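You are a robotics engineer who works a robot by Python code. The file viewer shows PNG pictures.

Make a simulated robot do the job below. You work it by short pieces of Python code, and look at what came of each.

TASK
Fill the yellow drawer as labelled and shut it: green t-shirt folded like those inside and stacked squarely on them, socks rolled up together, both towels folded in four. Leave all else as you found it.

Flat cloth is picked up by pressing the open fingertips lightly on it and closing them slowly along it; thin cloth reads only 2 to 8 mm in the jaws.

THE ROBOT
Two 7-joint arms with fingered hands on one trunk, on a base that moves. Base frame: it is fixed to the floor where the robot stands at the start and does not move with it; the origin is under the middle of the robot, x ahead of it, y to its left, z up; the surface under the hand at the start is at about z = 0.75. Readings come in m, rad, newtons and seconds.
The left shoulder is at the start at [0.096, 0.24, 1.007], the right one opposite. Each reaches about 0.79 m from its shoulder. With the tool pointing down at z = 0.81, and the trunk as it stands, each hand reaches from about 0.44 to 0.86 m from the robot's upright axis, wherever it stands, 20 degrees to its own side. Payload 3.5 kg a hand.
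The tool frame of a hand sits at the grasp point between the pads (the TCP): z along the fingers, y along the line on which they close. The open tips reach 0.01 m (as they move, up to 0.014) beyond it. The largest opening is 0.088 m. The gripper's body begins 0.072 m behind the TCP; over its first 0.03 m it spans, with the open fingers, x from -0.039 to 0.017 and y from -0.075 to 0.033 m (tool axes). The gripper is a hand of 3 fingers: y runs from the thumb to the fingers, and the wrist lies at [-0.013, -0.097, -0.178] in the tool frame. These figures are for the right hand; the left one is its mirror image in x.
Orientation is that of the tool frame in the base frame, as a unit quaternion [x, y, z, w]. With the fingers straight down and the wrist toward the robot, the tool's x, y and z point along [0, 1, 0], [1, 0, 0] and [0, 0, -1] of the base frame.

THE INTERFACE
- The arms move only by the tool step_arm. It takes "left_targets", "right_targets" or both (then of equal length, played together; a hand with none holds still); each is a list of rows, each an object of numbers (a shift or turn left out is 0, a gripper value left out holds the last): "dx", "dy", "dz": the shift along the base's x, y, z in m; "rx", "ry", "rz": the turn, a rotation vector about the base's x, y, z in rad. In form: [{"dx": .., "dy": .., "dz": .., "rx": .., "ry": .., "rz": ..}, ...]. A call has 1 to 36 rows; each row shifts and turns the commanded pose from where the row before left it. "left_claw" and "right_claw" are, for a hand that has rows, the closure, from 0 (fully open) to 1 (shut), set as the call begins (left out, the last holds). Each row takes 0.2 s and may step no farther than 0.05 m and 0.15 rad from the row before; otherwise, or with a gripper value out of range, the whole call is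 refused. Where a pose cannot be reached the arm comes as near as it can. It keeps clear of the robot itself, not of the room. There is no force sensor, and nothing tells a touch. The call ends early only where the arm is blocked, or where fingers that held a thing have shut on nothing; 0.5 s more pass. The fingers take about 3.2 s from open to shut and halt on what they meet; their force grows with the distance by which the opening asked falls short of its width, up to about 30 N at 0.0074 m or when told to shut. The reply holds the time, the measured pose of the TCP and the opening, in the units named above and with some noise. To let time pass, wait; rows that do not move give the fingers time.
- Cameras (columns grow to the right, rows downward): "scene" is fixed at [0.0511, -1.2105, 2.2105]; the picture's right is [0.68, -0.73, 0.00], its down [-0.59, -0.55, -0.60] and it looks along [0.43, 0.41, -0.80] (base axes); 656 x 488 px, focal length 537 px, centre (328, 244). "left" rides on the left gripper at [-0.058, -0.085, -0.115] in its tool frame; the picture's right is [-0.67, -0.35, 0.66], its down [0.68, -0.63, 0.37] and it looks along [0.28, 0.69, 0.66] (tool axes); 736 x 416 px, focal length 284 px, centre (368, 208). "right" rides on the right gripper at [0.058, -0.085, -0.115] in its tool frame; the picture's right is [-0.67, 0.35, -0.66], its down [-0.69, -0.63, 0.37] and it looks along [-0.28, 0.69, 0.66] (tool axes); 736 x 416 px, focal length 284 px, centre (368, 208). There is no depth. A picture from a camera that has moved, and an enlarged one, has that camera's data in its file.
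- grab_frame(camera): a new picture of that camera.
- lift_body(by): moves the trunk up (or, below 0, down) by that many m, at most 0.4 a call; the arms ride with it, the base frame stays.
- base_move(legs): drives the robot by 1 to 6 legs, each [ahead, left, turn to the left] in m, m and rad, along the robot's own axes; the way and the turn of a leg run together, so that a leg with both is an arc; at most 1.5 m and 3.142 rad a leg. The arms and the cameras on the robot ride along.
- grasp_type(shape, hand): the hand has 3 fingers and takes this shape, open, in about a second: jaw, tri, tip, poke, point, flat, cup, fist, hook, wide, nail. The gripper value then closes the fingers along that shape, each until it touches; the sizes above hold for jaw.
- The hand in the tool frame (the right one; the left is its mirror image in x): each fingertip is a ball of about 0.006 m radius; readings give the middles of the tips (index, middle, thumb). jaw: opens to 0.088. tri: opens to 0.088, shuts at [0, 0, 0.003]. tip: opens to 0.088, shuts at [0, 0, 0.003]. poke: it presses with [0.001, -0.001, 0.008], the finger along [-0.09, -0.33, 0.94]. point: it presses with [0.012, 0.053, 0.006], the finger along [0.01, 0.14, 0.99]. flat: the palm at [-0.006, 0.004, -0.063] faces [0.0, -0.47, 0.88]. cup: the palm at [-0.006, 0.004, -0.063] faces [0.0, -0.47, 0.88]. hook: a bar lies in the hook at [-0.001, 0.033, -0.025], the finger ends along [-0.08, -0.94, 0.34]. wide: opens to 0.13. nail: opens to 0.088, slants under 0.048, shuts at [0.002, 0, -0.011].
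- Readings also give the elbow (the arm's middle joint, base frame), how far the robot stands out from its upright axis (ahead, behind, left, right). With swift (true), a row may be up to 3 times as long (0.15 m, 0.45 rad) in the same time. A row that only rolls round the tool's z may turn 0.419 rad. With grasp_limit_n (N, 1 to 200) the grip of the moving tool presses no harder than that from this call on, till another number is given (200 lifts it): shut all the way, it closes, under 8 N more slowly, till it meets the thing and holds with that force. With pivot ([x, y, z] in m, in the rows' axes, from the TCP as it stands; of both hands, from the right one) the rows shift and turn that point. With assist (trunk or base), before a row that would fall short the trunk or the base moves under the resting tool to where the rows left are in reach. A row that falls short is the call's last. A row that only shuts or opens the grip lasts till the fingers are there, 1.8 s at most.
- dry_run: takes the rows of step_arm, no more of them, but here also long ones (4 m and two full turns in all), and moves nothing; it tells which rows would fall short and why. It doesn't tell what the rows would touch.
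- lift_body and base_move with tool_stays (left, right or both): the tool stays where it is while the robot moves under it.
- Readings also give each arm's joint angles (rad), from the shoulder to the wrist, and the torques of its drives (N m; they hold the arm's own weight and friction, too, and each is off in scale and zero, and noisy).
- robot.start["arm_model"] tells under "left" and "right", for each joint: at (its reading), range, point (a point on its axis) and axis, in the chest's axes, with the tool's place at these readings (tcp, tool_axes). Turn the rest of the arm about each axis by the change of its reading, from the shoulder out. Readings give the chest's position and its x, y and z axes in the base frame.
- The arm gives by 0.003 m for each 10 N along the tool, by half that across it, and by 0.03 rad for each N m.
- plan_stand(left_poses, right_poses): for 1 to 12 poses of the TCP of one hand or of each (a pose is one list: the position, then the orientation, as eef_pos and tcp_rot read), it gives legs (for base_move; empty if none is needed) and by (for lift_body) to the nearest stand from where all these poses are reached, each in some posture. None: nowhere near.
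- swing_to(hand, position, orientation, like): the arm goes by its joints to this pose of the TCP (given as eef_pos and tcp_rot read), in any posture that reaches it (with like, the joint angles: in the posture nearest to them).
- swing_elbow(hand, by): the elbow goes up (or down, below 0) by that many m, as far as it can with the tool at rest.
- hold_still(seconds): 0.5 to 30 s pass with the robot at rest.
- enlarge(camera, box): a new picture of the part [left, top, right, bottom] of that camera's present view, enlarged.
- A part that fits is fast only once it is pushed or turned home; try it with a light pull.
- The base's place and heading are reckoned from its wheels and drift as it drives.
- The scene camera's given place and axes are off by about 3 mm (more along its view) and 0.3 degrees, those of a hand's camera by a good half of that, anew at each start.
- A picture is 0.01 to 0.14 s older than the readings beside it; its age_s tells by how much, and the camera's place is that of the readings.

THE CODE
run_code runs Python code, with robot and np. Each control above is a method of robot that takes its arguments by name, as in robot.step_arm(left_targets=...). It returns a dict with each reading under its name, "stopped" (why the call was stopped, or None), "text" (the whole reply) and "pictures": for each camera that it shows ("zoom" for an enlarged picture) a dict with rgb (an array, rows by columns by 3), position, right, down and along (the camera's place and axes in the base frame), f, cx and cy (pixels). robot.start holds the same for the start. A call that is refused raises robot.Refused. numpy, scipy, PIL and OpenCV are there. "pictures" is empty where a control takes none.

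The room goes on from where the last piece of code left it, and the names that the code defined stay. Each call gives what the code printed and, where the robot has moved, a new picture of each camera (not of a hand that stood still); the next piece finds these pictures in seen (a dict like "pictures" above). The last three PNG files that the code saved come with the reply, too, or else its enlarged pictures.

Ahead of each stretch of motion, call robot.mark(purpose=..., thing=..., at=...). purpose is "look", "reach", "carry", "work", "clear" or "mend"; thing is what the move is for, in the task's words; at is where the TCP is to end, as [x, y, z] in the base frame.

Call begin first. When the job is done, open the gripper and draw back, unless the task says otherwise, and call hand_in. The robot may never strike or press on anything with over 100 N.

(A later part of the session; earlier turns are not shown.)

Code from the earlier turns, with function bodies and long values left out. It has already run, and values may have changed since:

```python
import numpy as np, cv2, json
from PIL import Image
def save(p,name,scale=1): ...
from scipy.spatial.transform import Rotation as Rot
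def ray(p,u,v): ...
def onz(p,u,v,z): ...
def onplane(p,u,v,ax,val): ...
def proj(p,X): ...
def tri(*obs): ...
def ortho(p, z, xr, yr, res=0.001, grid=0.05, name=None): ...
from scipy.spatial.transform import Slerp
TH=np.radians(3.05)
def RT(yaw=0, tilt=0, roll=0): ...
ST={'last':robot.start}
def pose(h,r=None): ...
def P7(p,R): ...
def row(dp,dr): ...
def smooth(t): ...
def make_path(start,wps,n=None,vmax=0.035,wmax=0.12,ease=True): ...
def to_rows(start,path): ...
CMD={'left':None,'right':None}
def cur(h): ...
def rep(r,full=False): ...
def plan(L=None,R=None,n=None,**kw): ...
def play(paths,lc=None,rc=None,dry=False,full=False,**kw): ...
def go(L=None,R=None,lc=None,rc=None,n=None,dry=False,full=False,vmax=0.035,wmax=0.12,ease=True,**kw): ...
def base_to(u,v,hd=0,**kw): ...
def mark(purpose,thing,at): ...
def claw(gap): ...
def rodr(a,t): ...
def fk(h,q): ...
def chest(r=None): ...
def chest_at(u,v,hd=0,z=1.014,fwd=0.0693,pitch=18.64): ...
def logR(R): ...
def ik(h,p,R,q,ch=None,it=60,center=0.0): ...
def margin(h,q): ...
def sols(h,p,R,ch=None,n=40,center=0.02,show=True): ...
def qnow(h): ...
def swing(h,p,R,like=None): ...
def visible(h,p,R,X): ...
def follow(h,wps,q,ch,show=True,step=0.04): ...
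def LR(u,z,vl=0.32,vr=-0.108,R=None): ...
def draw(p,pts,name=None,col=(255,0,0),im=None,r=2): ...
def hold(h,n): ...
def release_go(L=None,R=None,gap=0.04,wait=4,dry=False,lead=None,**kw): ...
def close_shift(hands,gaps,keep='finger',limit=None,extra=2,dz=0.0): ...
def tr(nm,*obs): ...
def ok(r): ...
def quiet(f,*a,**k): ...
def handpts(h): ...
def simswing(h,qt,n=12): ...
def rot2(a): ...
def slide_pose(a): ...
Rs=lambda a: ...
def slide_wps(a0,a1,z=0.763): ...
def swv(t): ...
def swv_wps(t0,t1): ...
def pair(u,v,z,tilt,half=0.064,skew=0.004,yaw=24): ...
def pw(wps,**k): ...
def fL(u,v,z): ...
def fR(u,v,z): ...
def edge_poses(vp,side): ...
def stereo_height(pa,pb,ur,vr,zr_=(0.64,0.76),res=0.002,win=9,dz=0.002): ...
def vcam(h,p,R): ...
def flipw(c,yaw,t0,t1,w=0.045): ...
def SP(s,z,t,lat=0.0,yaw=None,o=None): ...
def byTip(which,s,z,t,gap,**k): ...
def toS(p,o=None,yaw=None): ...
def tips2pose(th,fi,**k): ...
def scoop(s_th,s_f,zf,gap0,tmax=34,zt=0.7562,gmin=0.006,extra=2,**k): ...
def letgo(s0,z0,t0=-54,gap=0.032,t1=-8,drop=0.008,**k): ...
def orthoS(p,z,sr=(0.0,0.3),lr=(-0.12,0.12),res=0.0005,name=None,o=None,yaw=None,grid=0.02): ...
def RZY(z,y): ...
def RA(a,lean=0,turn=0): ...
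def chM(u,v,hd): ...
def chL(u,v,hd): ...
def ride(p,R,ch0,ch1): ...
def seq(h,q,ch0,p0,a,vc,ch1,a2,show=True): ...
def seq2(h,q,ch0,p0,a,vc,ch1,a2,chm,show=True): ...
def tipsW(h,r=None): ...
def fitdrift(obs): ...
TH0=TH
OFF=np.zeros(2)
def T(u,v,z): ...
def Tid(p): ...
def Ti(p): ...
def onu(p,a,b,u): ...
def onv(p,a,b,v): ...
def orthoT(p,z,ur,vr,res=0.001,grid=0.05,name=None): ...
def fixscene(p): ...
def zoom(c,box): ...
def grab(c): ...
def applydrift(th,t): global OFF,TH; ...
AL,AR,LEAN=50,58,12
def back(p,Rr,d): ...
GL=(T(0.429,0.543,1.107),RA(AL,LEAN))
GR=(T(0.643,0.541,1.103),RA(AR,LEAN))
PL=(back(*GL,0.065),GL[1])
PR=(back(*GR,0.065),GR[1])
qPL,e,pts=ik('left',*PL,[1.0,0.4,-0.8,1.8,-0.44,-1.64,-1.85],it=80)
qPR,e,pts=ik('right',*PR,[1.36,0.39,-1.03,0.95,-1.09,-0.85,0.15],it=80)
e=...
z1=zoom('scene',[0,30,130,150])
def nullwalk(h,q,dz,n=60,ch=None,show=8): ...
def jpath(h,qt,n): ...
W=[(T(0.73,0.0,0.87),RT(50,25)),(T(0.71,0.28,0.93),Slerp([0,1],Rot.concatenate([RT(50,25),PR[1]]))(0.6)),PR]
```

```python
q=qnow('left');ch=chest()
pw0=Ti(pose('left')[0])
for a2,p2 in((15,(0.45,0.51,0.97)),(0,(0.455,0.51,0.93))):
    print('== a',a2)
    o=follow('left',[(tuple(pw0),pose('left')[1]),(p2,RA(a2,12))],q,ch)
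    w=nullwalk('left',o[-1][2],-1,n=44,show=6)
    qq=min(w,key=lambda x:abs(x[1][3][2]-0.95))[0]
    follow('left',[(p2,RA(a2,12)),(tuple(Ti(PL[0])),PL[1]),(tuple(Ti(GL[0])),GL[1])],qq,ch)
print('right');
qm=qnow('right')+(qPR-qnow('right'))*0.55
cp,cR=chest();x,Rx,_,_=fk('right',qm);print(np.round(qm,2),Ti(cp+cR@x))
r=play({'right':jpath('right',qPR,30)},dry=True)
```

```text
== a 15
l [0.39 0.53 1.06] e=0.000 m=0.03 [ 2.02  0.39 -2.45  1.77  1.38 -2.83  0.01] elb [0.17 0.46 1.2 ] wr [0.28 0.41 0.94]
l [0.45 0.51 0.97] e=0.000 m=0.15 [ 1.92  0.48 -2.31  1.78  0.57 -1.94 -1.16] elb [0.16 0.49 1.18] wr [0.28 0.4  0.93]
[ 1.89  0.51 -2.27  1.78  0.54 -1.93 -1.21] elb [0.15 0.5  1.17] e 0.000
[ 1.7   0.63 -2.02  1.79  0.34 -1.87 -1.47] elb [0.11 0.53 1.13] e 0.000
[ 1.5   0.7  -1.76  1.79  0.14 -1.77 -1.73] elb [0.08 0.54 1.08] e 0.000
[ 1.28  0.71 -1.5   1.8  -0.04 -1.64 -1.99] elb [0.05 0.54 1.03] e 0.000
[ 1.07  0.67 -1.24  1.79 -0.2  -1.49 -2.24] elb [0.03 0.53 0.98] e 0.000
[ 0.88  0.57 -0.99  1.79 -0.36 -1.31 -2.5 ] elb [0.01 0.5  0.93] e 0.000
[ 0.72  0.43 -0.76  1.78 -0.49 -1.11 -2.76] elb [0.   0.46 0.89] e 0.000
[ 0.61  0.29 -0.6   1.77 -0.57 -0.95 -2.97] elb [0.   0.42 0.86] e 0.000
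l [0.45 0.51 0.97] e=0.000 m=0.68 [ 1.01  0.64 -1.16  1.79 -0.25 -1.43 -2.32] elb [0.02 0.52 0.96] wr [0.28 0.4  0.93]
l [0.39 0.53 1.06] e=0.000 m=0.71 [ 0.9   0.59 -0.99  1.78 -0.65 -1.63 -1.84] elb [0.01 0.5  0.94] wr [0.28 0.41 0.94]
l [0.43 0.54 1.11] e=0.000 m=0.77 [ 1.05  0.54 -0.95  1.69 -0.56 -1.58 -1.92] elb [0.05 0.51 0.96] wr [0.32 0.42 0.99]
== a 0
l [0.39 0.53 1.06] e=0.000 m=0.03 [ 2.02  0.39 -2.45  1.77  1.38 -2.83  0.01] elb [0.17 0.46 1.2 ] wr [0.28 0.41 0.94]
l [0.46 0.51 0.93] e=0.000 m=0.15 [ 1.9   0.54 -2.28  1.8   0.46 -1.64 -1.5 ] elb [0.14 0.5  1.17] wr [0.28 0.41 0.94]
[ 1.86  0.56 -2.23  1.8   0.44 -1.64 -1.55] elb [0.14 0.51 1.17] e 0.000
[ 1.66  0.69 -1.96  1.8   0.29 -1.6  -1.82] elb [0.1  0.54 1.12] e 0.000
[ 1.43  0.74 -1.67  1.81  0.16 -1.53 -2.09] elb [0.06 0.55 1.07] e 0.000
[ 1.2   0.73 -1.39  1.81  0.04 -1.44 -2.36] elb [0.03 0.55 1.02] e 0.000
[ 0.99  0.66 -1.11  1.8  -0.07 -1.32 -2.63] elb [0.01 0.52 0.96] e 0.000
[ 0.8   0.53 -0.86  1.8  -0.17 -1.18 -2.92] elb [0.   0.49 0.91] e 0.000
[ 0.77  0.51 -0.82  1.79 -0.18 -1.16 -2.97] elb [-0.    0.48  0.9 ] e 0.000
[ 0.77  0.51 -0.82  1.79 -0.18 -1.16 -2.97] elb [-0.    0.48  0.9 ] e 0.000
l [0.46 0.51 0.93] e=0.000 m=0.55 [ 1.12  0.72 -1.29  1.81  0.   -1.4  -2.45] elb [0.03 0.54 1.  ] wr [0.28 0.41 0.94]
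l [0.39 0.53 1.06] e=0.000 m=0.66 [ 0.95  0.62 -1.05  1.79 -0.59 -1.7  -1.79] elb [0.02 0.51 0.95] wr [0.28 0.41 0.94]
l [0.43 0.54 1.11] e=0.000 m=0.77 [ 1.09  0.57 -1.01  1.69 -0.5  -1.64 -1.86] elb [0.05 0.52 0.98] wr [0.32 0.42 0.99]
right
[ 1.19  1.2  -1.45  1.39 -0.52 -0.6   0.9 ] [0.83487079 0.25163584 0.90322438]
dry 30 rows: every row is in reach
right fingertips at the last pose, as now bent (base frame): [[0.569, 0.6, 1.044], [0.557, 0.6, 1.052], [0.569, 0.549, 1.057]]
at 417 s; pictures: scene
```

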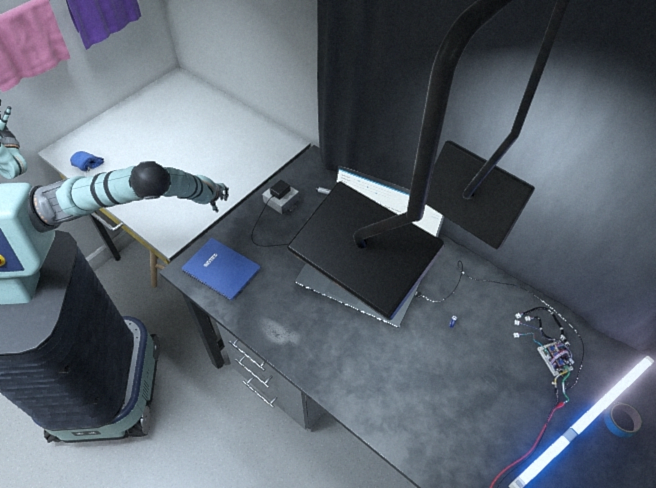

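```python
mark('mend','pink towel',PL[0])
go(L=[(T(0.445,0.505,0.98),RA(18,12))],lc=claw(0.05),grasp_limit_n=1,full=True)
r=robot.swing_elbow(hand='left',by=-0.22);CMD['left']=None;rep(r,True)
mark('reach','pink towel',GR[0])
pr_path=jpath('right',qPR,26)
pl_path=make_path(cur('left'),[PL],n=12);pl_path=pl_path+[pl_path[-1]]*(26-len(pl_path))
r=play({'left':pl_path,'right':pr_path},dry=True)
if ok(r): play({'left':pl_path,'right':pr_path},rc=claw(0.05),full=True)
z1=zoom('scene',[0,30,130,150]); save(z1,'z1.png')
```

```text
t=418.4 stopped=None
  L uvz=[0.4444, 0.5048, 0.9797] gap=0.0502 elbow=[0.19, 0.44, 1.21] err=[-0.6, -0.2, -0.3] 0.2deg
    q=[2.087, 0.302, -2.512, 1.819, 0.831, -2.037, -0.845] tau=[13.5, 4.08, 1.76, -1.18, -0.26, -0.55, -0.02]
  R uvz=[0.6506, -0.181, 0.851] gap=0.0406 elbow=[0.39, -0.3, 1.25]
    q=[1.096, 2.3, -1.899, 2.046, 0.36, -0.082, 1.62] tau=[0.7, 6.43, 3.87, -0.77, -0.09, -0.02, -0.01]
  base uv=[0.046, 0.053] hd=43.8 chest=[0.062, 0.072, 1.118] trunk=[-0.198, 0.256]
  >> left joints allow a turn about the tool's z of: [2.618, -1.92]
t=420.2 stopped=None
  L uvz=[0.444, 0.5045, 0.9801] gap=0.0502 elbow=[0.03, 0.54, 0.98]
    q=[1.098, 0.677, -1.267, 1.838, -0.187, -1.576, -2.173] tau=[11.89, 3.47, 5.32, 2.69, -0.67, -0.28, -0.03]
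  R uvz=[0.6506, -0.181, 0.8509] gap=0.0406 elbow=[0.4, -0.3, 1.25]
    q=[1.105, 2.293, -1.911, 2.039, 0.358, -0.086, 1.62] tau=[0.2, 6.62, 4.05, -0.88, 0.03, -0.03, 0.04]
  base uv=[0.046, 0.053] hd=43.8 chest=[0.061, 0.071, 1.12] trunk=[-0.198, 0.256]
dry 26 rows: every row is in reach
left fingertips at the last pose, as now bent (base frame): [[0.343, 0.59, 1.058], [0.353, 0.589, 1.048], [0.35, 0.528, 1.066]]
right fingertips at the last pose, as now bent (base frame): [[0.569, 0.6, 1.043], [0.557, 0.601, 1.05], [0.568, 0.549, 1.056]]
Traceback (most recent call last):
  File "code162", line 8, in <module>
    if ok(r): play({'left':pl_path,'right':pr_path},rc=claw(0.05),full=True)
              ~~~~^^^^^^^^^^^^^^^^^^^^^^^^^^^^^^^^^^^^^^^^^^^^^^^^^^^^^^^^^^
  File "code7", line 69, in play
    r=robot.step_arm(**a,**kw)
Refused: row 6 steps farther than a row can; nothing moved
at 420 s; pictures: scene, left
```

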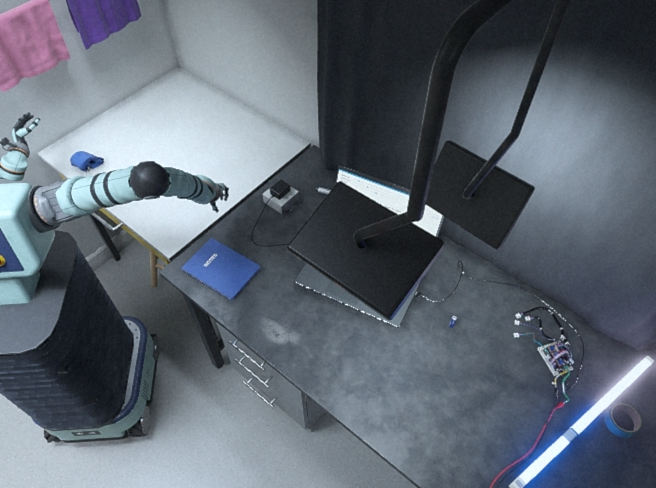

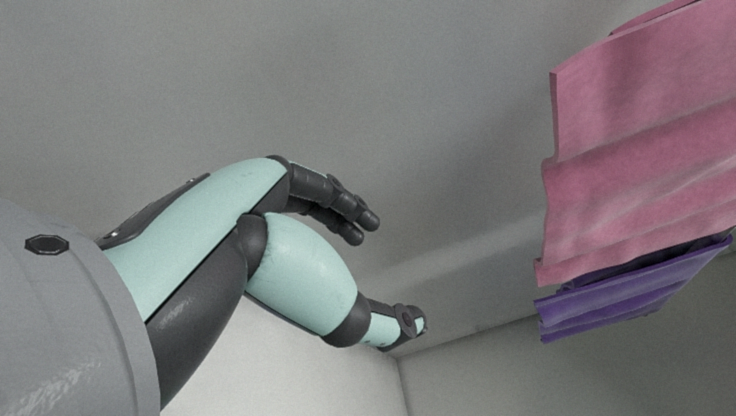

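```python
lp=grab('left');zs_=zoom('scene',[0,0,170,126]);z2=zoom('left',[480,0,736,300]);save(z2,'z2.png')
tr('pink near',(zs_,12,356),(lp,551,72));tr('pink fold',(zs_,82,303),(lp,543,166));tr('pink far',(zs_,271,225),(lp,537,286))
pr_path=make_path(cur('right'),jpath('right',qPR,16),vmax=0.042,wmax=0.13)
N=len(pr_path);print(N)
pl_path=make_path(cur('left'),[PL],n=12);pl_path=pl_path+[pl_path[-1]]*(N-len(pl_path))
r=play({'left':pl_path,'right':pr_path},dry=True)
if ok(r): play({'left':pl_path,'right':pr_path},rc=claw(0.05),full=True)
z1=zoom('scene',[0,30,130,150]); save(z1,'z1.png')
```

```text
pink near [0.409  0.542  1.0891] [0.0006, 0.0006]
pink fold [0.4854 0.5533 1.0937] [0.0017, 0.0017]
pink far [0.6625 0.5398 1.0835] [0.0024, 0.0024]
30
dry 30 rows: every row is in reach
left fingertips at the last pose, as now bent (base frame): [[0.343, 0.59, 1.058], [0.353, 0.589, 1.048], [0.35, 0.528, 1.066]]
right fingertips at the last pose, as now bent (base frame): [[0.569, 0.6, 1.043], [0.557, 0.601, 1.05], [0.568, 0.549, 1.056]]
t=427.3 stopped=None
  L uvz=[0.3891, 0.533, 1.0581] gap=0.0502 elbow=[0.02, 0.52, 0.95] err=[1.9, 0.3, -0.2] 0.4deg
    q=[0.981, 0.623, -1.093, 1.796, -0.548, -1.758, -1.763] tau=[11.91, 2.66, 5.2, 3.17, -0.54, -0.28, -0.05]
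  R uvz=[0.6079, 0.531, 1.0484] gap=0.0481 elbow=[0.48, 0.14, 1.05] err=[-0.4, 1.3, 0.1] 0.3deg
    q=[1.494, 0.386, -1.632, 0.918, -0.62, -1.344, 0.478] tau=[16.54, 3.79, 4.74, -0.16, -0.27, -0.42, -0.07]
  base uv=[0.046, 0.053] hd=43.8 chest=[0.061, 0.074, 1.12] trunk=[-0.198, 0.256]
  >> left joints allow a turn about the tool's z of: [2.793, -1.571]
  >> right joints allow a turn about the tool's z of: [0.524, -1.047]
at 427 s; pictures: scene, right, left, z2.png, z1.png
```

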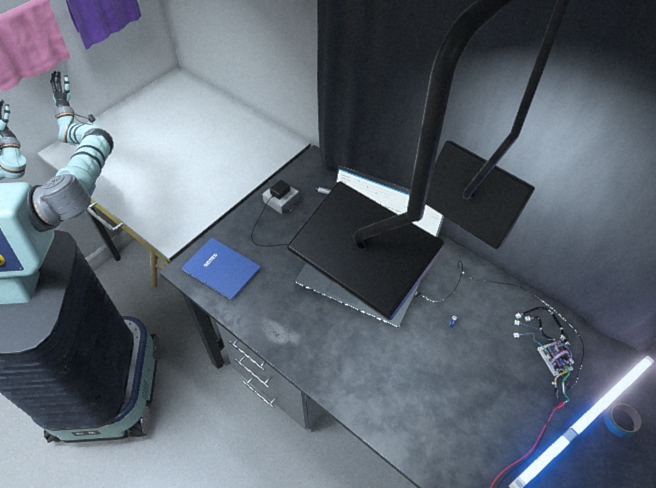

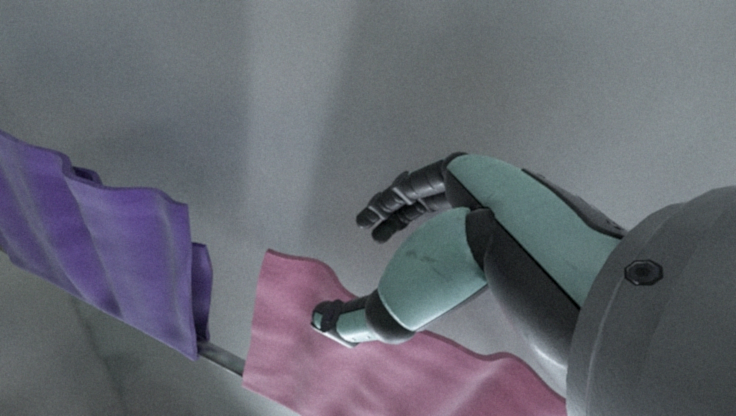

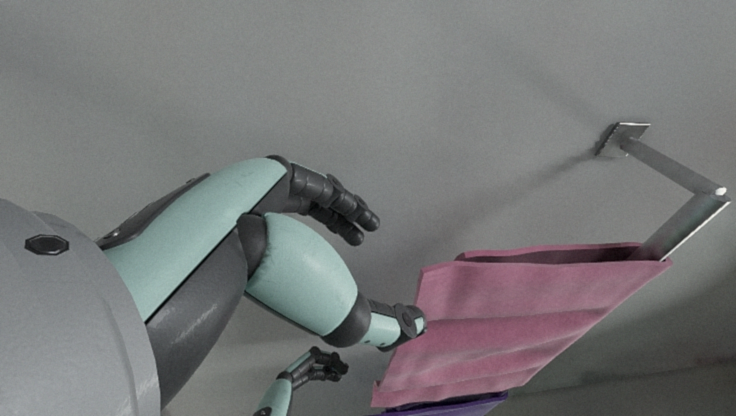

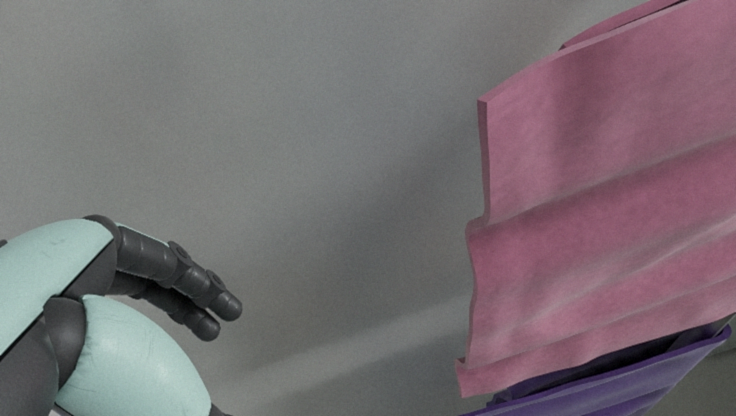

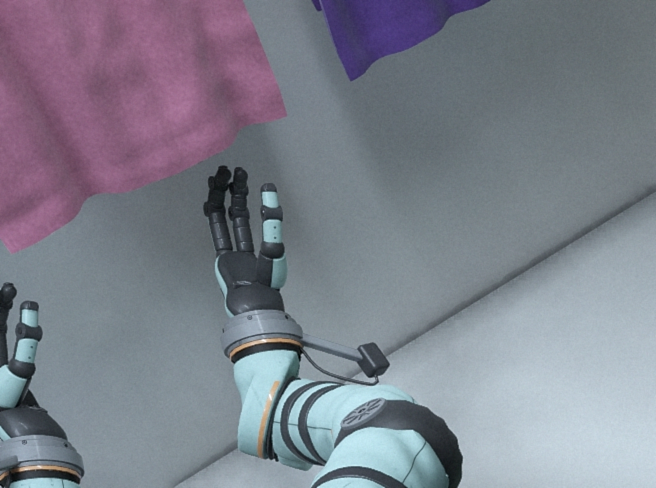

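```python
lp=grab('left');rp=grab('right');zs_=zoom('scene',[0,0,170,126])
cN=tr('pink near',(zs_,12,356),(lp,422,270));cF=tr('pink far',(zs_,271,225),(rp,268,252))
tr('purple near',(zs_,334,191),(rp,187,204));tr('purple top near',(rp,198,357),(zs_,254,0))
tr('hem',(zs_,225,236),(rp,343,285))
GL=(T(cN[0]+0.020,cN[1]+0.001,cN[2]+0.019),RA(AL,LEAN));GR=(T(cF[0]-0.020,cF[1]-0.001,cF[2]+0.019),RA(AR,LEAN))
print(Ti(GL[0]),Ti(GR[0]))
r=go(L=[GL],R=[GR],dry=True)
if ok(r): go(L=[GL],R=[GR],vmax=0.015,full=True)
z1=zoom('scene',[0,30,130,150]); save(z1,'z1.png')
```

```text
pink near [0.4091 0.5407 1.0892] [0.0013, 0.0013]
pink far [0.6637 0.5439 1.0833] [0.0008, 0.0008]
purple near [0.7332 0.5497 1.0803] [0.0002, 0.0002]
purple top near [0.728  0.5402 1.2706] [0.0008, 0.0008]
hem [0.6163 0.5496 1.0913] [0.0054, 0.0054]
[0.42908883 0.54170826 1.10815833] [0.64366911 0.54287529 1.10226217]
dry 3 rows: every row is in reach
left fingertips at the last pose, as now bent (base frame): [[0.384, 0.602, 1.108], [0.394, 0.601, 1.098], [0.391, 0.54, 1.116]]
right fingertips at the last pose, as now bent (base frame): [[0.602, 0.621, 1.096], [0.59, 0.621, 1.103], [0.603, 0.56, 1.111]]
t=429.6 stopped=None
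  L uvz=[0.4306, 0.5424, 1.108] gap=0.0502 elbow=[0.06, 0.52, 0.98] err=[1.5, 0.7, -0.2] 0.4deg
    q=[1.119, 0.572, -1.045, 1.703, -0.466, -1.686, -1.845] tau=[13.24, 3.27, 5.37, 2.76, -0.55, -0.26, -0.06]
  R uvz=[0.6434, 0.5436, 1.1019] gap=0.0481 elbow=[0.48, 0.15, 1.08] err=[-0.3, 0.7, -0.4] 0.3deg
    q=[1.588, 0.403, -1.632, 0.817, -0.642, -1.194, 0.503] tau=[16.69, 4.22, 4.35, -0.29, -0.29, -0.46, -0.06]
  base uv=[0.046, 0.053] hd=43.8 chest=[0.062, 0.074, 1.12] trunk=[-0.198, 0.256]
  >> left joints allow a turn about the tool's z of: [2.967, -6.283]
  >> right joints allow a turn about the tool's z of: [0.349, -1.047]
at 430 s; pictures: scene, right, left, z1.png
```

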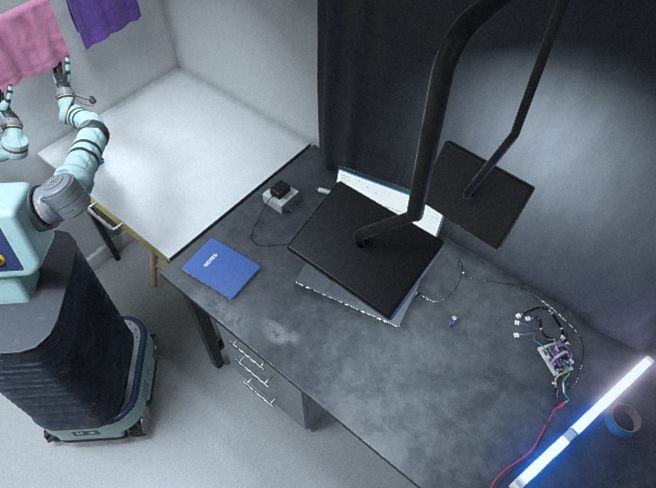

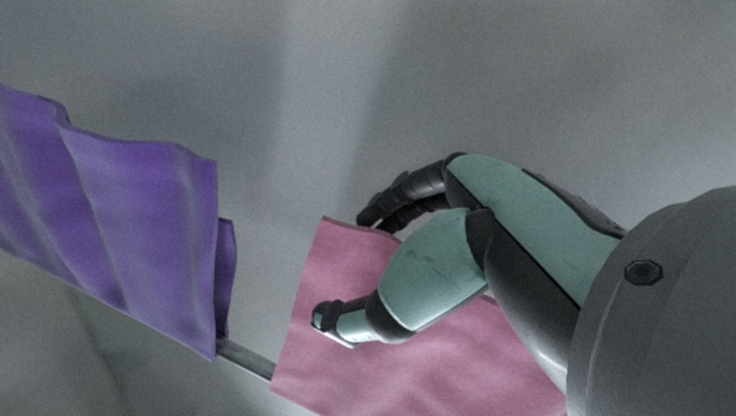

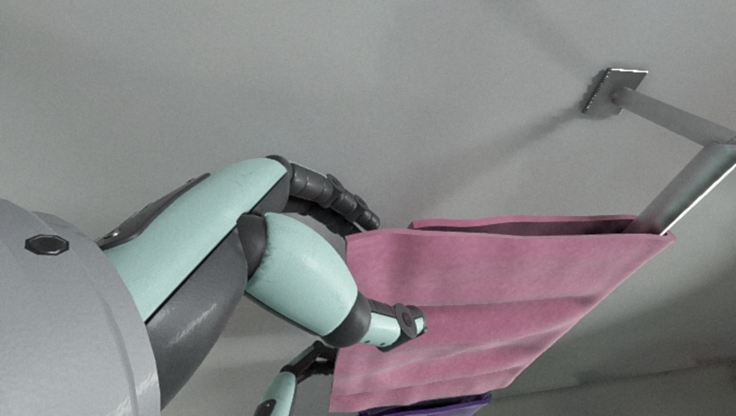

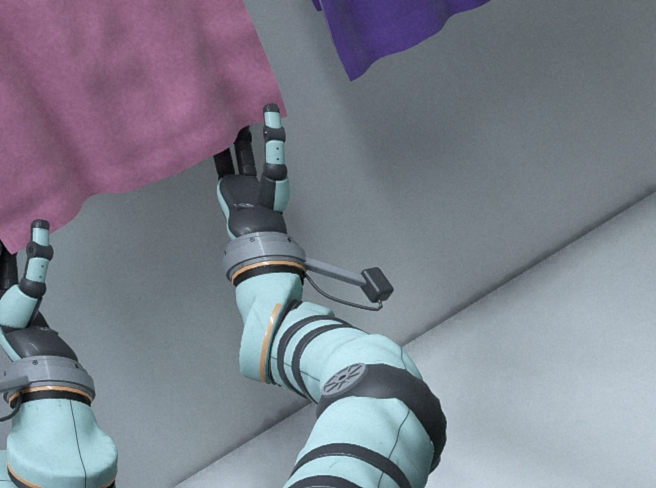

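```python
play({'left':[cur('left')]*10,'right':[cur('right')]*10},lc=1,rc=1,grasp_limit_n=12)
print(ST['last']['left_fingertips'],ST['last']['right_fingertips'])
uL,uR=0.431,0.643
WL=[(T(uL,0.47,1.15),RA(AL,25)),(T(uL+0.005,0.36,1.21),RA(AL,42)),(T(uL+0.01,0.20,1.225),RA(AL,52))]
WR=[(T(uR,0.47,1.15),RA(AR,25)),(T(uR+0.005,0.36,1.21),RA(AR,42)),(T(uR+0.01,0.20,1.225),RA(AR,52))]
r=go(L=WL,R=WR,dry=True)
follow('left',[(tuple(Ti(p)),Rr) for p,Rr in [cur('left')]+WL],qnow('left'),chest());follow('right',[(tuple(Ti(p)),Rr) for p,Rr in [cur('right')]+WR],qnow('right'),chest());
z1=zoom('scene',[0,30,130,150]); save(z1,'z1.png')
```

```text
t=434.4 stopped=None
  L uvz=[0.4306, 0.5424, 1.108] gap=0.0000 elbow=[0.06, 0.52, 0.98] err=[1.5, 0.7, -0.2] 0.4deg
  R uvz=[0.6431, 0.5438, 1.1017] gap=0.0000 elbow=[0.48, 0.15, 1.08] err=[-0.6, 0.9, -0.6] 0.3deg
  base uv=[0.046, 0.053] hd=43.8 chest=[0.062, 0.074, 1.12] trunk=[-0.198, 0.256]
  >> left joints allow a turn about the tool's z of: [2.967, -6.283]
  >> right joints allow a turn about the tool's z of: [0.349, -1.047]
[[-0.0086, 0.0009, 0.0035], [0.0073, 0.0007, 0.0035], [0.0004, -0.0086, 0.0036]] [[0.0036, 0.0014, 0.003], [-0.0077, 0.0001, 0.0044], [-0.0013, -0.0091, 0.0035]]
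dry 13 rows: left hand would fall short: row 10, 11, 12, 13 (row 10: the arm would meet the robot's body; short by 0.025 m and 0.035 rad; no clear posture reaches the last pose from here; it does with the base -0.071 m ahead and -0.071 to the left and the trunk moved by 0.15; with assist the robot looks for a place from which the rows are in reach)
left fingertips at the last pose, as now bent (base frame): [[0.422, 0.238, 1.229], [0.435, 0.232, 1.223], [0.43, 0.229, 1.234]]
right fingertips at the last pose, as now bent (base frame): [[0.641, 0.251, 1.224], [0.631, 0.255, 1.23], [0.637, 0.246, 1.234]]
l [0.43 0.54 1.11] e=0.000 m=0.81 [ 1.12  0.58 -1.05  1.7  -0.46 -1.68 -1.84] elb [0.06 0.52 0.98] wr [0.32 0.42 0.99]
l [0.43 0.47 1.15] e=0.000 m=0.64 [ 1.12  0.34 -0.89  1.87 -0.24 -1.91 -2.04] elb [0.11 0.48 0.96] wr [0.33 0.32 1.06]
l [0.44 0.36 1.21] e=0.000 m=0.24 [ 1.23 -0.17 -0.71  1.82 -0.1  -2.31 -2.08] elb [0.19 0.35 0.97] wr [0.33 0.19 1.17]
l [0.44 0.2  1.23] e=0.050 m=0.03 [ 1.52 -0.37 -0.82  1.57  0.48 -2.83 -1.39] elb [0.23 0.29 1.04] wr [0.34 0.07 1.19]
r [0.64 0.54 1.1 ] e=0.000 m=0.73 [ 1.55  0.38 -1.55  0.77 -0.74 -1.14  0.5 ] elb [0.48 0.15 1.07] wr [0.54 0.42 0.98]
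r [0.64 0.47 1.15] e=0.000 m=0.98 [ 1.61  0.86 -1.52  1.5  -0.45 -1.03  0.  ] elb [0.55 0.04 1.13] wr [0.54 0.32 1.06]
r [0.65 0.36 1.21] e=0.000 m=0.54 [ 1.86  1.37 -1.63  1.97 -0.04 -0.76 -0.45] elb [ 0.55 -0.09  1.22] wr [0.54 0.19 1.17]
r [0.65 0.2  1.23] e=0.000 m=0.26 [ 1.99  1.96 -1.69  2.25  0.38 -0.33 -1.13] elb [ 0.48 -0.25  1.22] wr [0.55 0.03 1.21]
at 434 s; pictures: scene, right, left, z1.png
```

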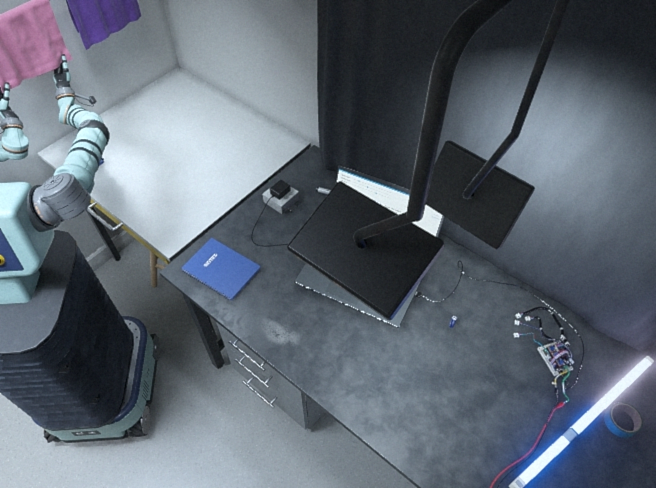

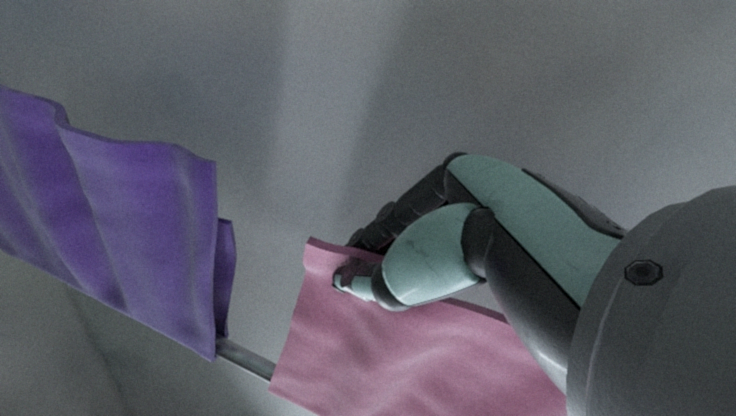

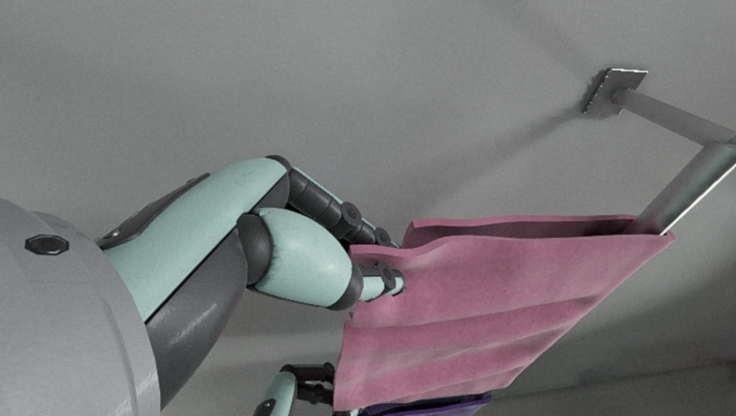

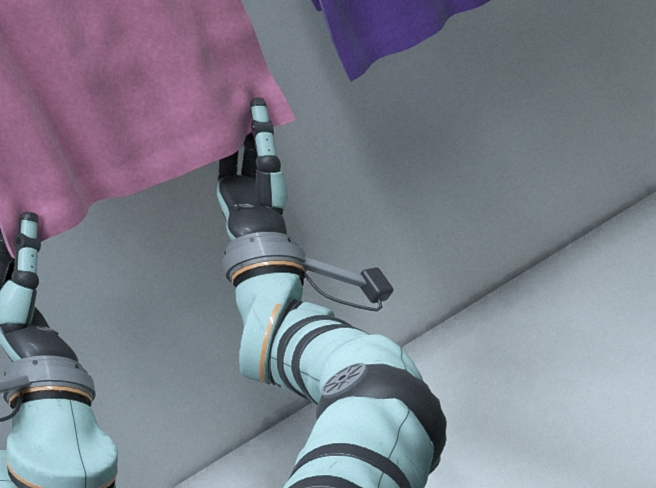

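```python
ch0=chest()
def layway(h,vc,a2,u0=0.415,half=0.1065):
    s=1 if h=='left' else -1;v=vc+s*half
    return [((u0+0.015,v,1.135),RA(a2,62,-90)),((u0+0.11,v,1.04),RA(a2,85,-90)),((u0+0.205,v,0.94),RA(a2,108,-90)),((u0+0.12,v,0.875),RA(a2,116,-90)),((u0+0.02,v,0.78),RA(a2,120,-90))]
q1={}
for h,u,a in(('left',0.41,AL),('right',0.622,AR)):
    w=[(tuple(Ti(cur(h)[0])),cur(h)[1]),((u,0.45,1.21),RA(a,35))]
    q1[h]=(follow(h,w,qnow(h),ch0)[-1][2],w[-1])
for st in((-0.07,0.06,15),(-0.10,0.08,10),(-0.10,0.10,0),(-0.11,0.05,20)):
    ch1=chM(*st);print(st)
    for h,a2 in(('left',60),('right',80)):
        p2,R2=ride(*q1[h][1],ch0,ch1)
        o=follow(h,[(tuple(p2),R2)]+layway(h,0.19,a2),q1[h][0],ch1,show=False)
        print('  ',h[0],np.round(p2,2),' '.join('%.0f/%.2f'%(x[0]*1000,x[1]) for x in o),'elbow vmax %.2f'%max(x[3][3][1] for x in o),'q4',[round(x[2][3],2) for x in o])
```

```text
l [0.43 0.54 1.11] e=0.000 m=0.81 [ 1.12  0.58 -1.05  1.7  -0.46 -1.68 -1.84] elb [0.06 0.52 0.98] wr [0.32 0.42 0.99]
l [0.41 0.45 1.21] e=0.000 m=0.52 [ 1.17  0.18 -0.7   1.99 -0.04 -2.12 -2.17] elb [0.14 0.44 0.97] wr [0.31 0.29 1.15]
r [0.64 0.54 1.1 ] e=0.000 m=0.73 [ 1.55  0.38 -1.55  0.77 -0.74 -1.14  0.5 ] elb [0.48 0.15 1.07] wr [0.54 0.42 0.98]
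r [0.62 0.45 1.21] e=0.000 m=0.78 [ 1.81  1.03 -1.55  1.73 -0.07 -0.92 -0.34] elb [0.55 0.01 1.2 ] wr [0.52 0.29 1.15]
(-0.07, 0.06, 15)
   l [0.44 0.23 1.21] 0/0.52 0/0.20 0/0.36 1/0.03 0/0.13 0/0.32 elbow vmax 0.55 q4 [np.float64(1.99), np.float64(2.24), np.float64(1.77), np.float64(0.9), np.float64(1.31), np.float64(1.63)]
   r [0.63 0.13 1.21] 0/0.78 0/0.16 0/0.35 0/0.71 0/0.93 0/0.75 elbow vmax -0.10 q4 [np.float64(1.73), np.float64(2.21), np.float64(1.92), np.float64(1.33), np.float64(1.58), np.float64(1.76)]
(-0.1, 0.08, 10)
   l [0.42 0.2  1.21] 0/0.52 0/0.22 0/0.39 3/0.03 0/0.13 0/0.34 elbow vmax 0.56 q4 [np.float64(1.99), np.float64(2.22), np.float64(1.74), np.float64(0.85), np.float64(1.27), np.float64(1.61)]
   r [0.6  0.09 1.21] 0/0.78 0/0.18 0/0.35 0/0.87 0/0.93 0/0.89 elbow vmax -0.11 q4 [np.float64(1.73), np.float64(2.13), np.float64(1.77), np.float64(1.07), np.float64(1.39), np.float64(1.63)]
(-0.1, 0.1, 0)
   l [0.44 0.13 1.21] 0/0.52 0/0.10 0/0.24 0/0.23 0/0.32 0/0.48 elbow vmax 0.56 q4 [np.float64(1.99), np.float64(2.37), np.float64(1.93), np.float64(1.18), np.float64(1.52), np.float64(1.79)]
   r [ 0.59 -0.02  1.21] 0/0.78 0/0.26 0/0.47 0/0.61 0/0.67 0/0.76 elbow vmax -0.07 q4 [np.float64(1.73), np.float64(2.02), np.float64(1.62), np.float64(0.74), np.float64(1.18), np.float64(1.48)]
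(-0.11, 0.05, 20)
   l [0.38 0.26 1.21] 0/0.52 0/0.35 0/0.15 66/0.03 45/0.03 0/0.09 elbow vmax 0.55 q4 [np.float64(1.99), np.float64(1.99), np.float64(1.46), np.float64(0.67), np.float64(0.85), np.float64(1.31)]
   r [0.58 0.18 1.21] 0/0.78 0/0.14 0/0.35 0/0.78 0/1.02 0/0.81 elbow vmax -0.11 q4 [np.float64(1.73), np.float64(2.17), np.float64(1.85), np.float64(1.21), np.float64(1.5), np.float64(1.7)]
at 434 s; pictures: none, as the robot has not moved
```

```python
mark('carry','pink towel',T(0.43,0.17,1.135))
WL=[(T(0.425,0.505,1.14),RA(AL,20)),(T(0.412,0.45,1.215),RA(AL,35))]
WR=[(T(0.637,0.505,1.137),RA(AR,20)),(T(0.624,0.45,1.215),RA(AR,35))]
r=go(L=WL,R=WR,dry=True)
if ok(r):
    go(L=WL,R=WR,vmax=0.03,full=True)
    z0=zoom('scene',[0,0,200,200]); save(z0,'z0.png')
    r=base_to(-0.09,0.06,2)
    z1=zoom('scene',[0,0,260,260]); save(z1,'z1.png')
```

```text
dry 5 rows: every row is in reach
left fingertips at the last pose, as now bent (base frame): [[0.373, 0.483, 1.22], [0.386, 0.479, 1.213], [0.381, 0.473, 1.222]]
right fingertips at the last pose, as now bent (base frame): [[0.592, 0.497, 1.215], [0.582, 0.5, 1.221], [0.588, 0.49, 1.223]]
t=436.8 stopped=None
  L uvz=[0.4129, 0.4505, 1.2153] gap=0.0000 elbow=[0.15, 0.44, 0.97] err=[0.9, 0.5, 0.3] 0.5deg
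    q=[1.189, 0.164, -0.688, 1.984, -0.049, -2.128, -2.178] tau=[12.07, 0.42, 4.35, 2.66, -0.42, -0.08, -0.08]
  R uvz=[0.6231, 0.4505, 1.2153] gap=0.0000 elbow=[0.54, 0.01, 1.24] err=[-0.9, 0.5, 0.3] 0.3deg
    q=[1.99, 1.03, -1.785, 1.74, -0.065, -0.97, -0.162] tau=[14.52, 2.81, 6.3, -1.15, -0.33, -0.44, -0.04]
  base uv=[0.046, 0.053] hd=43.8 chest=[0.062, 0.073, 1.12] trunk=[-0.198, 0.256]
  >> left joints allow a turn about the tool's z of: [2.618, -2.618]
  >> right joints allow a turn about the tool's z of: [2.269, -4.189]
t=439.7 stopped=None
  L uvz=[0.4436, 0.1, 1.2158] gap=0.0000 elbow=[0.24, 0.27, 0.97]
  R uvz=[0.5982, -0.0431, 1.2158] gap=0.0000 elbow=[0.24, -0.31, 1.24]
  base uv=[-0.099, 0.063] hd=1.0 chest=[-0.07, 0.062, 1.12] trunk=[-0.199, 0.256]
at 440 s; pictures: scene, right, left, z0.png, z1.png
```

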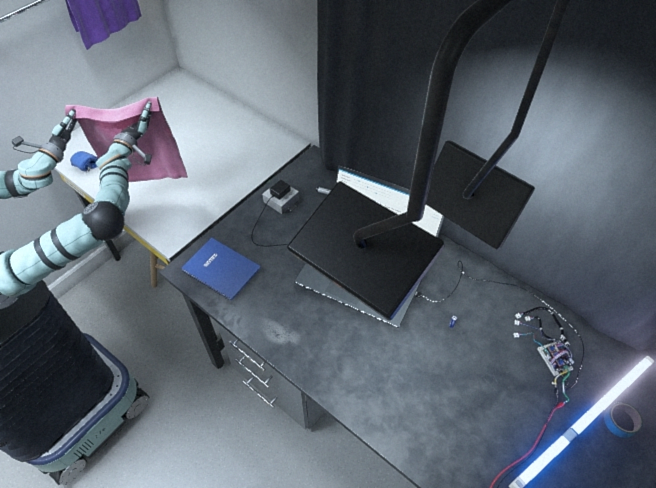

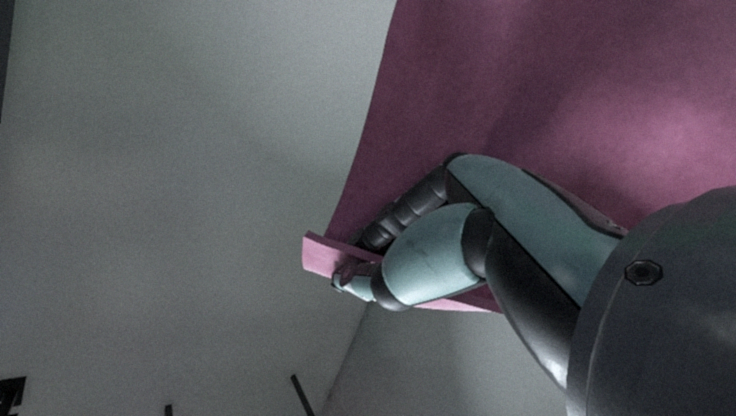

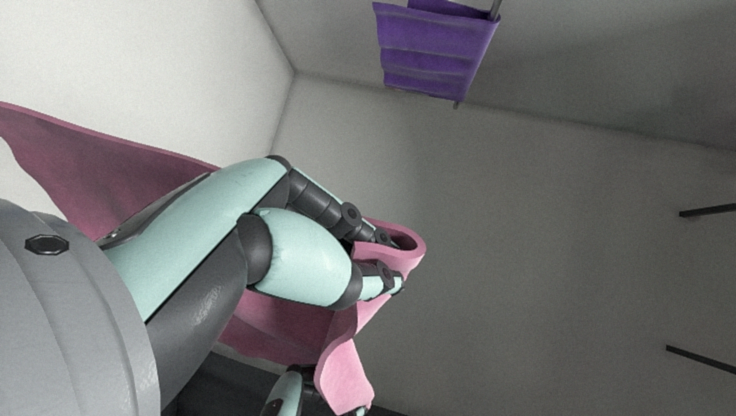

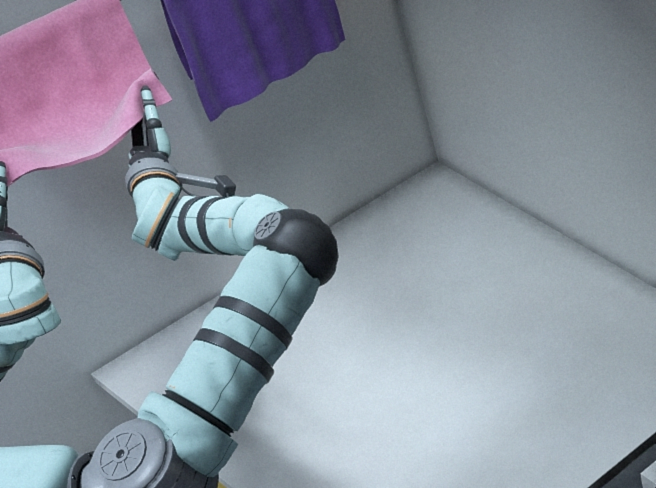

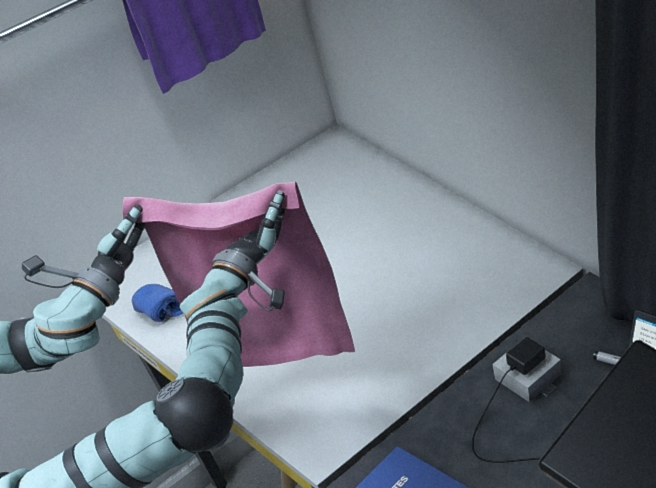

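```python
za=zoom('scene',[55,95,95,135]); im1=draw(za,tipsW('left'),r=3)
zb=zoom('scene',[130,88,170,128]); im2=draw(zb,tipsW('right'),r=3)
Image.fromarray(np.hstack([im1,im2])).save('o.png')
lp=grab('left')
pts=[T(1.145,0.635,z) for z in np.arange(0.75,1.6,0.05)]+[T(u,0.635,0.75) for u in np.arange(0.5,1.15,0.05)]+[T(1.145,v,0.75) for v in np.arange(-0.1,0.63,0.05)]+[T(0.7321,0.5479,1.0818),T(0.9833,0.5501,1.0953)]
draw(lp,pts,'l.png',r=1)
```

```text
at 445 s; pictures: o.png, l.png
```

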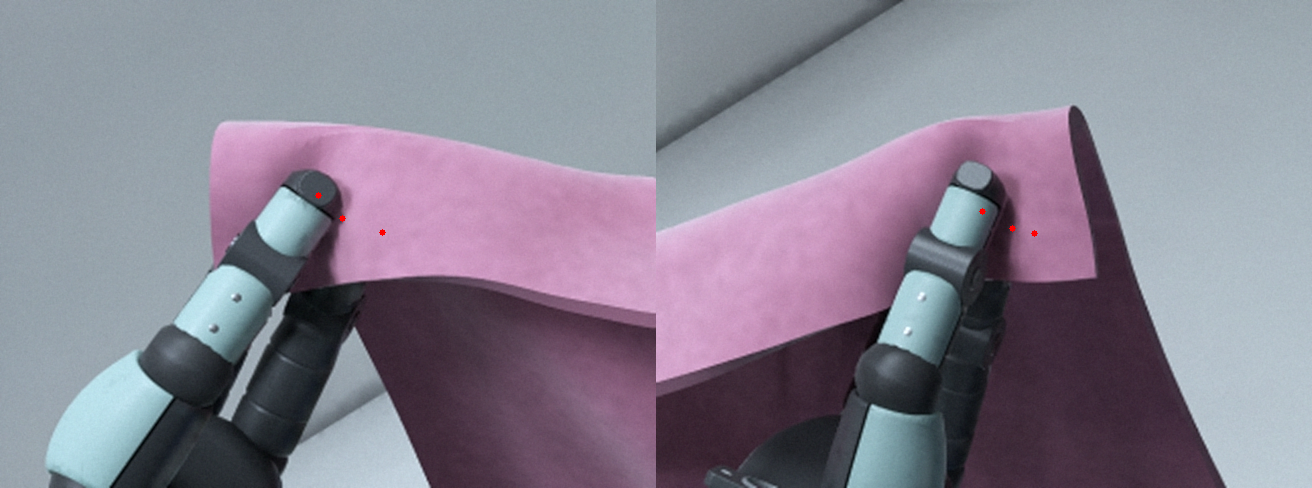

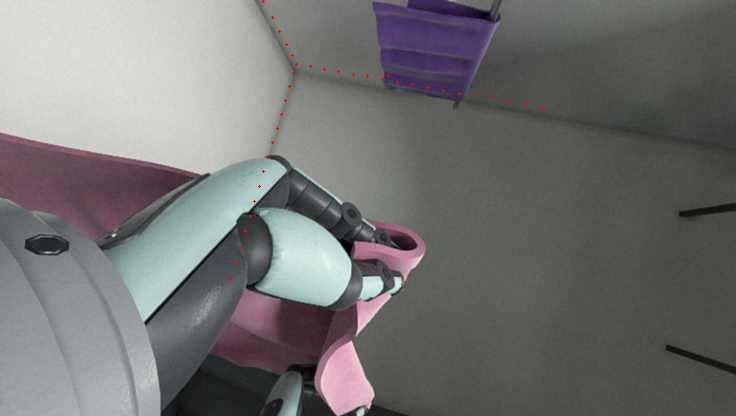

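```python
from scipy.optimize import least_squares
def refit(sceneobs=(),handobs=()):
    """sceneobs: (pic,(x,y),told base point); handobs: (pic,(x,y),true uvz)"""
    global TH,OFF
    def res(x):
        global TH,OFF
        TH=x[0];OFF=np.array(x[1:]);out=[]
        for p,a,X in sceneobs:
            o,d=ray(fixscene(p),*a);w=X-o;out+=list(w-d*(w@d))
        for p,a,X in handobs:
            o,d=ray(p,*a);w=T(*X)-o;out+=list((w-d*(w@d))*min(1,0.4/np.linalg.norm(w)))
        return np.array(out)
    s=least_squares(res,[TH,*OFF],x_scale=0.01);r=res(s.x)
    print('TH-TH0 %.2f deg'%np.degrees(TH-TH0),'OFF',np.round(OFF,4),'res mm',np.round(np.linalg.norm(r.reshape(-1,3),axis=1)*1000,1))
refit([(za,(312,196),tipsW('left')[2]),(zb,(317,187),tipsW('right')[2])],[(lp,(294,71),(1.145,0.635,0.75)),(lp,(373,3),(0.7325,0.5485,1.081)),(lp,(385,85),(0.9833,0.5501,1.0953))])
rep(ST['last'],True)
z1=zoom('scene',[40,80,220,214]); save(z1,'z1.png')
draw(lp,[T(1.145,0.635,z) for z in np.arange(0.75,1.6,0.05)]+[T(u,0.635,0.75) for u in np.arange(0.5,1.15,0.05)]+[T(1.145,v,0.75) for v in np.arange(-0.1,0.63,0.05)],'l.png',r=1)
rp=grab('right');save(rp,'r.png')
```

```text
TH-TH0 0.50 deg OFF [ 0.0002 -0.0103] res mm [1.5 0.7 2.2 1.7 1.3]
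t=439.7 stopped=None
  L uvz=[0.4439, 0.1147, 1.2158] gap=0.0000 elbow=[0.24, 0.29, 0.97]
    q=[1.189, 0.162, -0.688, 1.984, -0.049, -2.129, -2.178] tau=[11.68, 0.71, 3.93, 2.31, -0.49, 0.08, -0.03]
  R uvz=[0.6013, -0.0254, 1.2158] gap=0.0000 elbow=[0.25, -0.3, 1.24]
    q=[1.99, 1.03, -1.785, 1.738, -0.065, -0.969, -0.162] tau=[13.67, 2.62, 6.1, -1.71, -0.45, -0.42, -0.05]
  base uv=[-0.098, 0.068] hd=2.1 chest=[-0.069, 0.067, 1.12] trunk=[-0.199, 0.256]
at 445 s; pictures: z1.png, l.png, r.png
```

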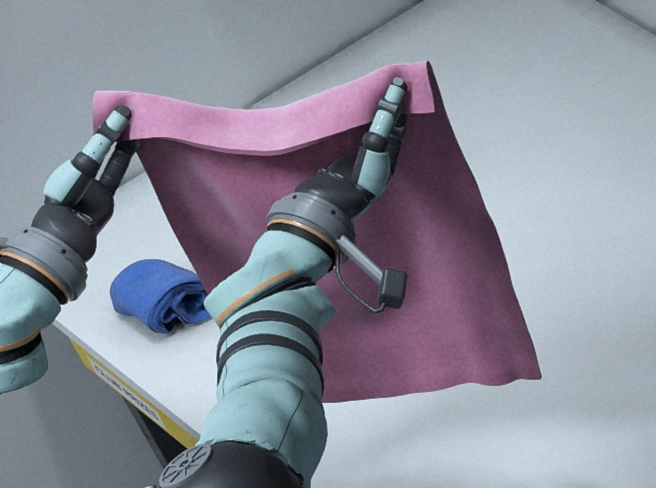

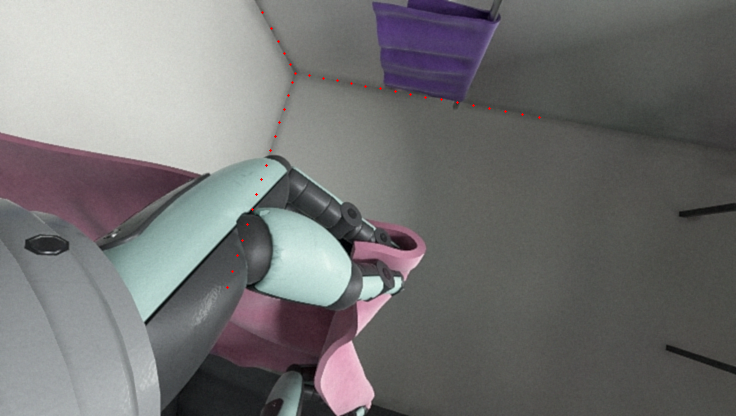

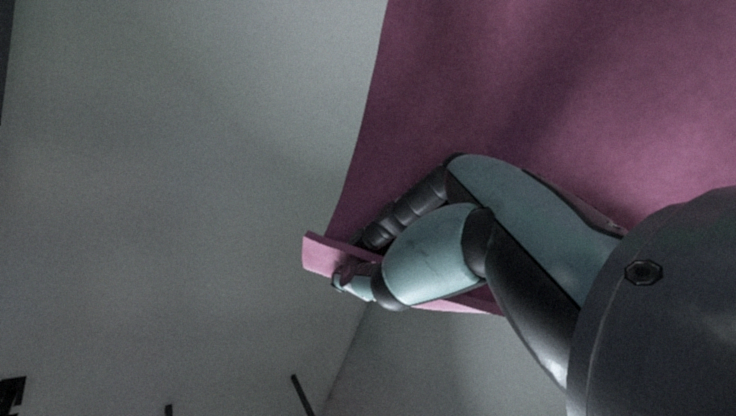

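```python
VC=0.175;HF=0.109;A2L,A2R=55,78
def LP(u,z,lean,vc=None,hf=None,du=0.0):
    vc=VC if vc is None else vc;hf=HF if hf is None else hf
    return (T(u+du,vc+hf,z),RA(A2L,lean,-90)),(T(u-du,vc-hf,z),RA(A2R,lean,-90))
def LW(wps,**k):
    a=[LP(*w,**k) for w in wps];return dict(L=[x[0] for x in a],R=[x[1] for x in a])
mid=dict(L=[(T(0.43,0.20,1.20),RA(52,50,-68))],R=[(T(0.51,0.0,1.20),RA(68,50,-68))])
w=LW([(0.418,1.165,66)])
Wd=dict(L=mid['L']+w['L'],R=mid['R']+w['R'])
full=LW([(0.52,1.04,88),(0.625,0.94,108),(0.54,0.875,116),(0.45,0.78,120)])
r=go(L=Wd['L']+full['L'],R=Wd['R']+full['R'],dry=True)
if ok(r): go(**Wd,vmax=0.025,full=True)
z1=zoom('scene',[40,90,200,250]); save(z1,'z1.png')
```

```text
dry 28 rows: every row is in reach
left fingertips at the last pose, as now bent (base frame): [[0.438, 0.306, 0.775], [0.432, 0.293, 0.779], [0.44, 0.298, 0.786]]
right fingertips at the last pose, as now bent (base frame): [[0.448, 0.079, 0.777], [0.45, 0.091, 0.778], [0.453, 0.083, 0.785]]
t=448.1 stopped=None
  L uvz=[0.419, 0.2839, 1.1638] gap=0.0000 elbow=[0.15, 0.46, 0.93] err=[1.0, -0.1, -1.2] 0.1deg
    q=[0.759, 0.604, 0.22, 2.344, 1.471, -1.827, -2.597] tau=[9.52, 5.55, 2.53, 1.39, -0.18, 0.34, -0.03]
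  R uvz=[0.4187, 0.0667, 1.1643] gap=0.0000 elbow=[0.24, -0.14, 1.32] err=[0.7, 0.7, -0.7] 0.1deg
    q=[2.36, 0.564, -1.737, 2.035, 1.656, -2.173, -0.113] tau=[10.99, 5.41, 4.25, -1.8, -0.57, -0.57, -0.04]
  base uv=[-0.098, 0.068] hd=2.1 chest=[-0.069, 0.069, 1.12] trunk=[-0.199, 0.256]
  >> left joints allow a turn about the tool's z of: [2.967, -6.283]
  >> right joints allow a turn about the tool's z of: [4.189, -0.873]
at 449 s; pictures: scene, right, left, z1.png
```

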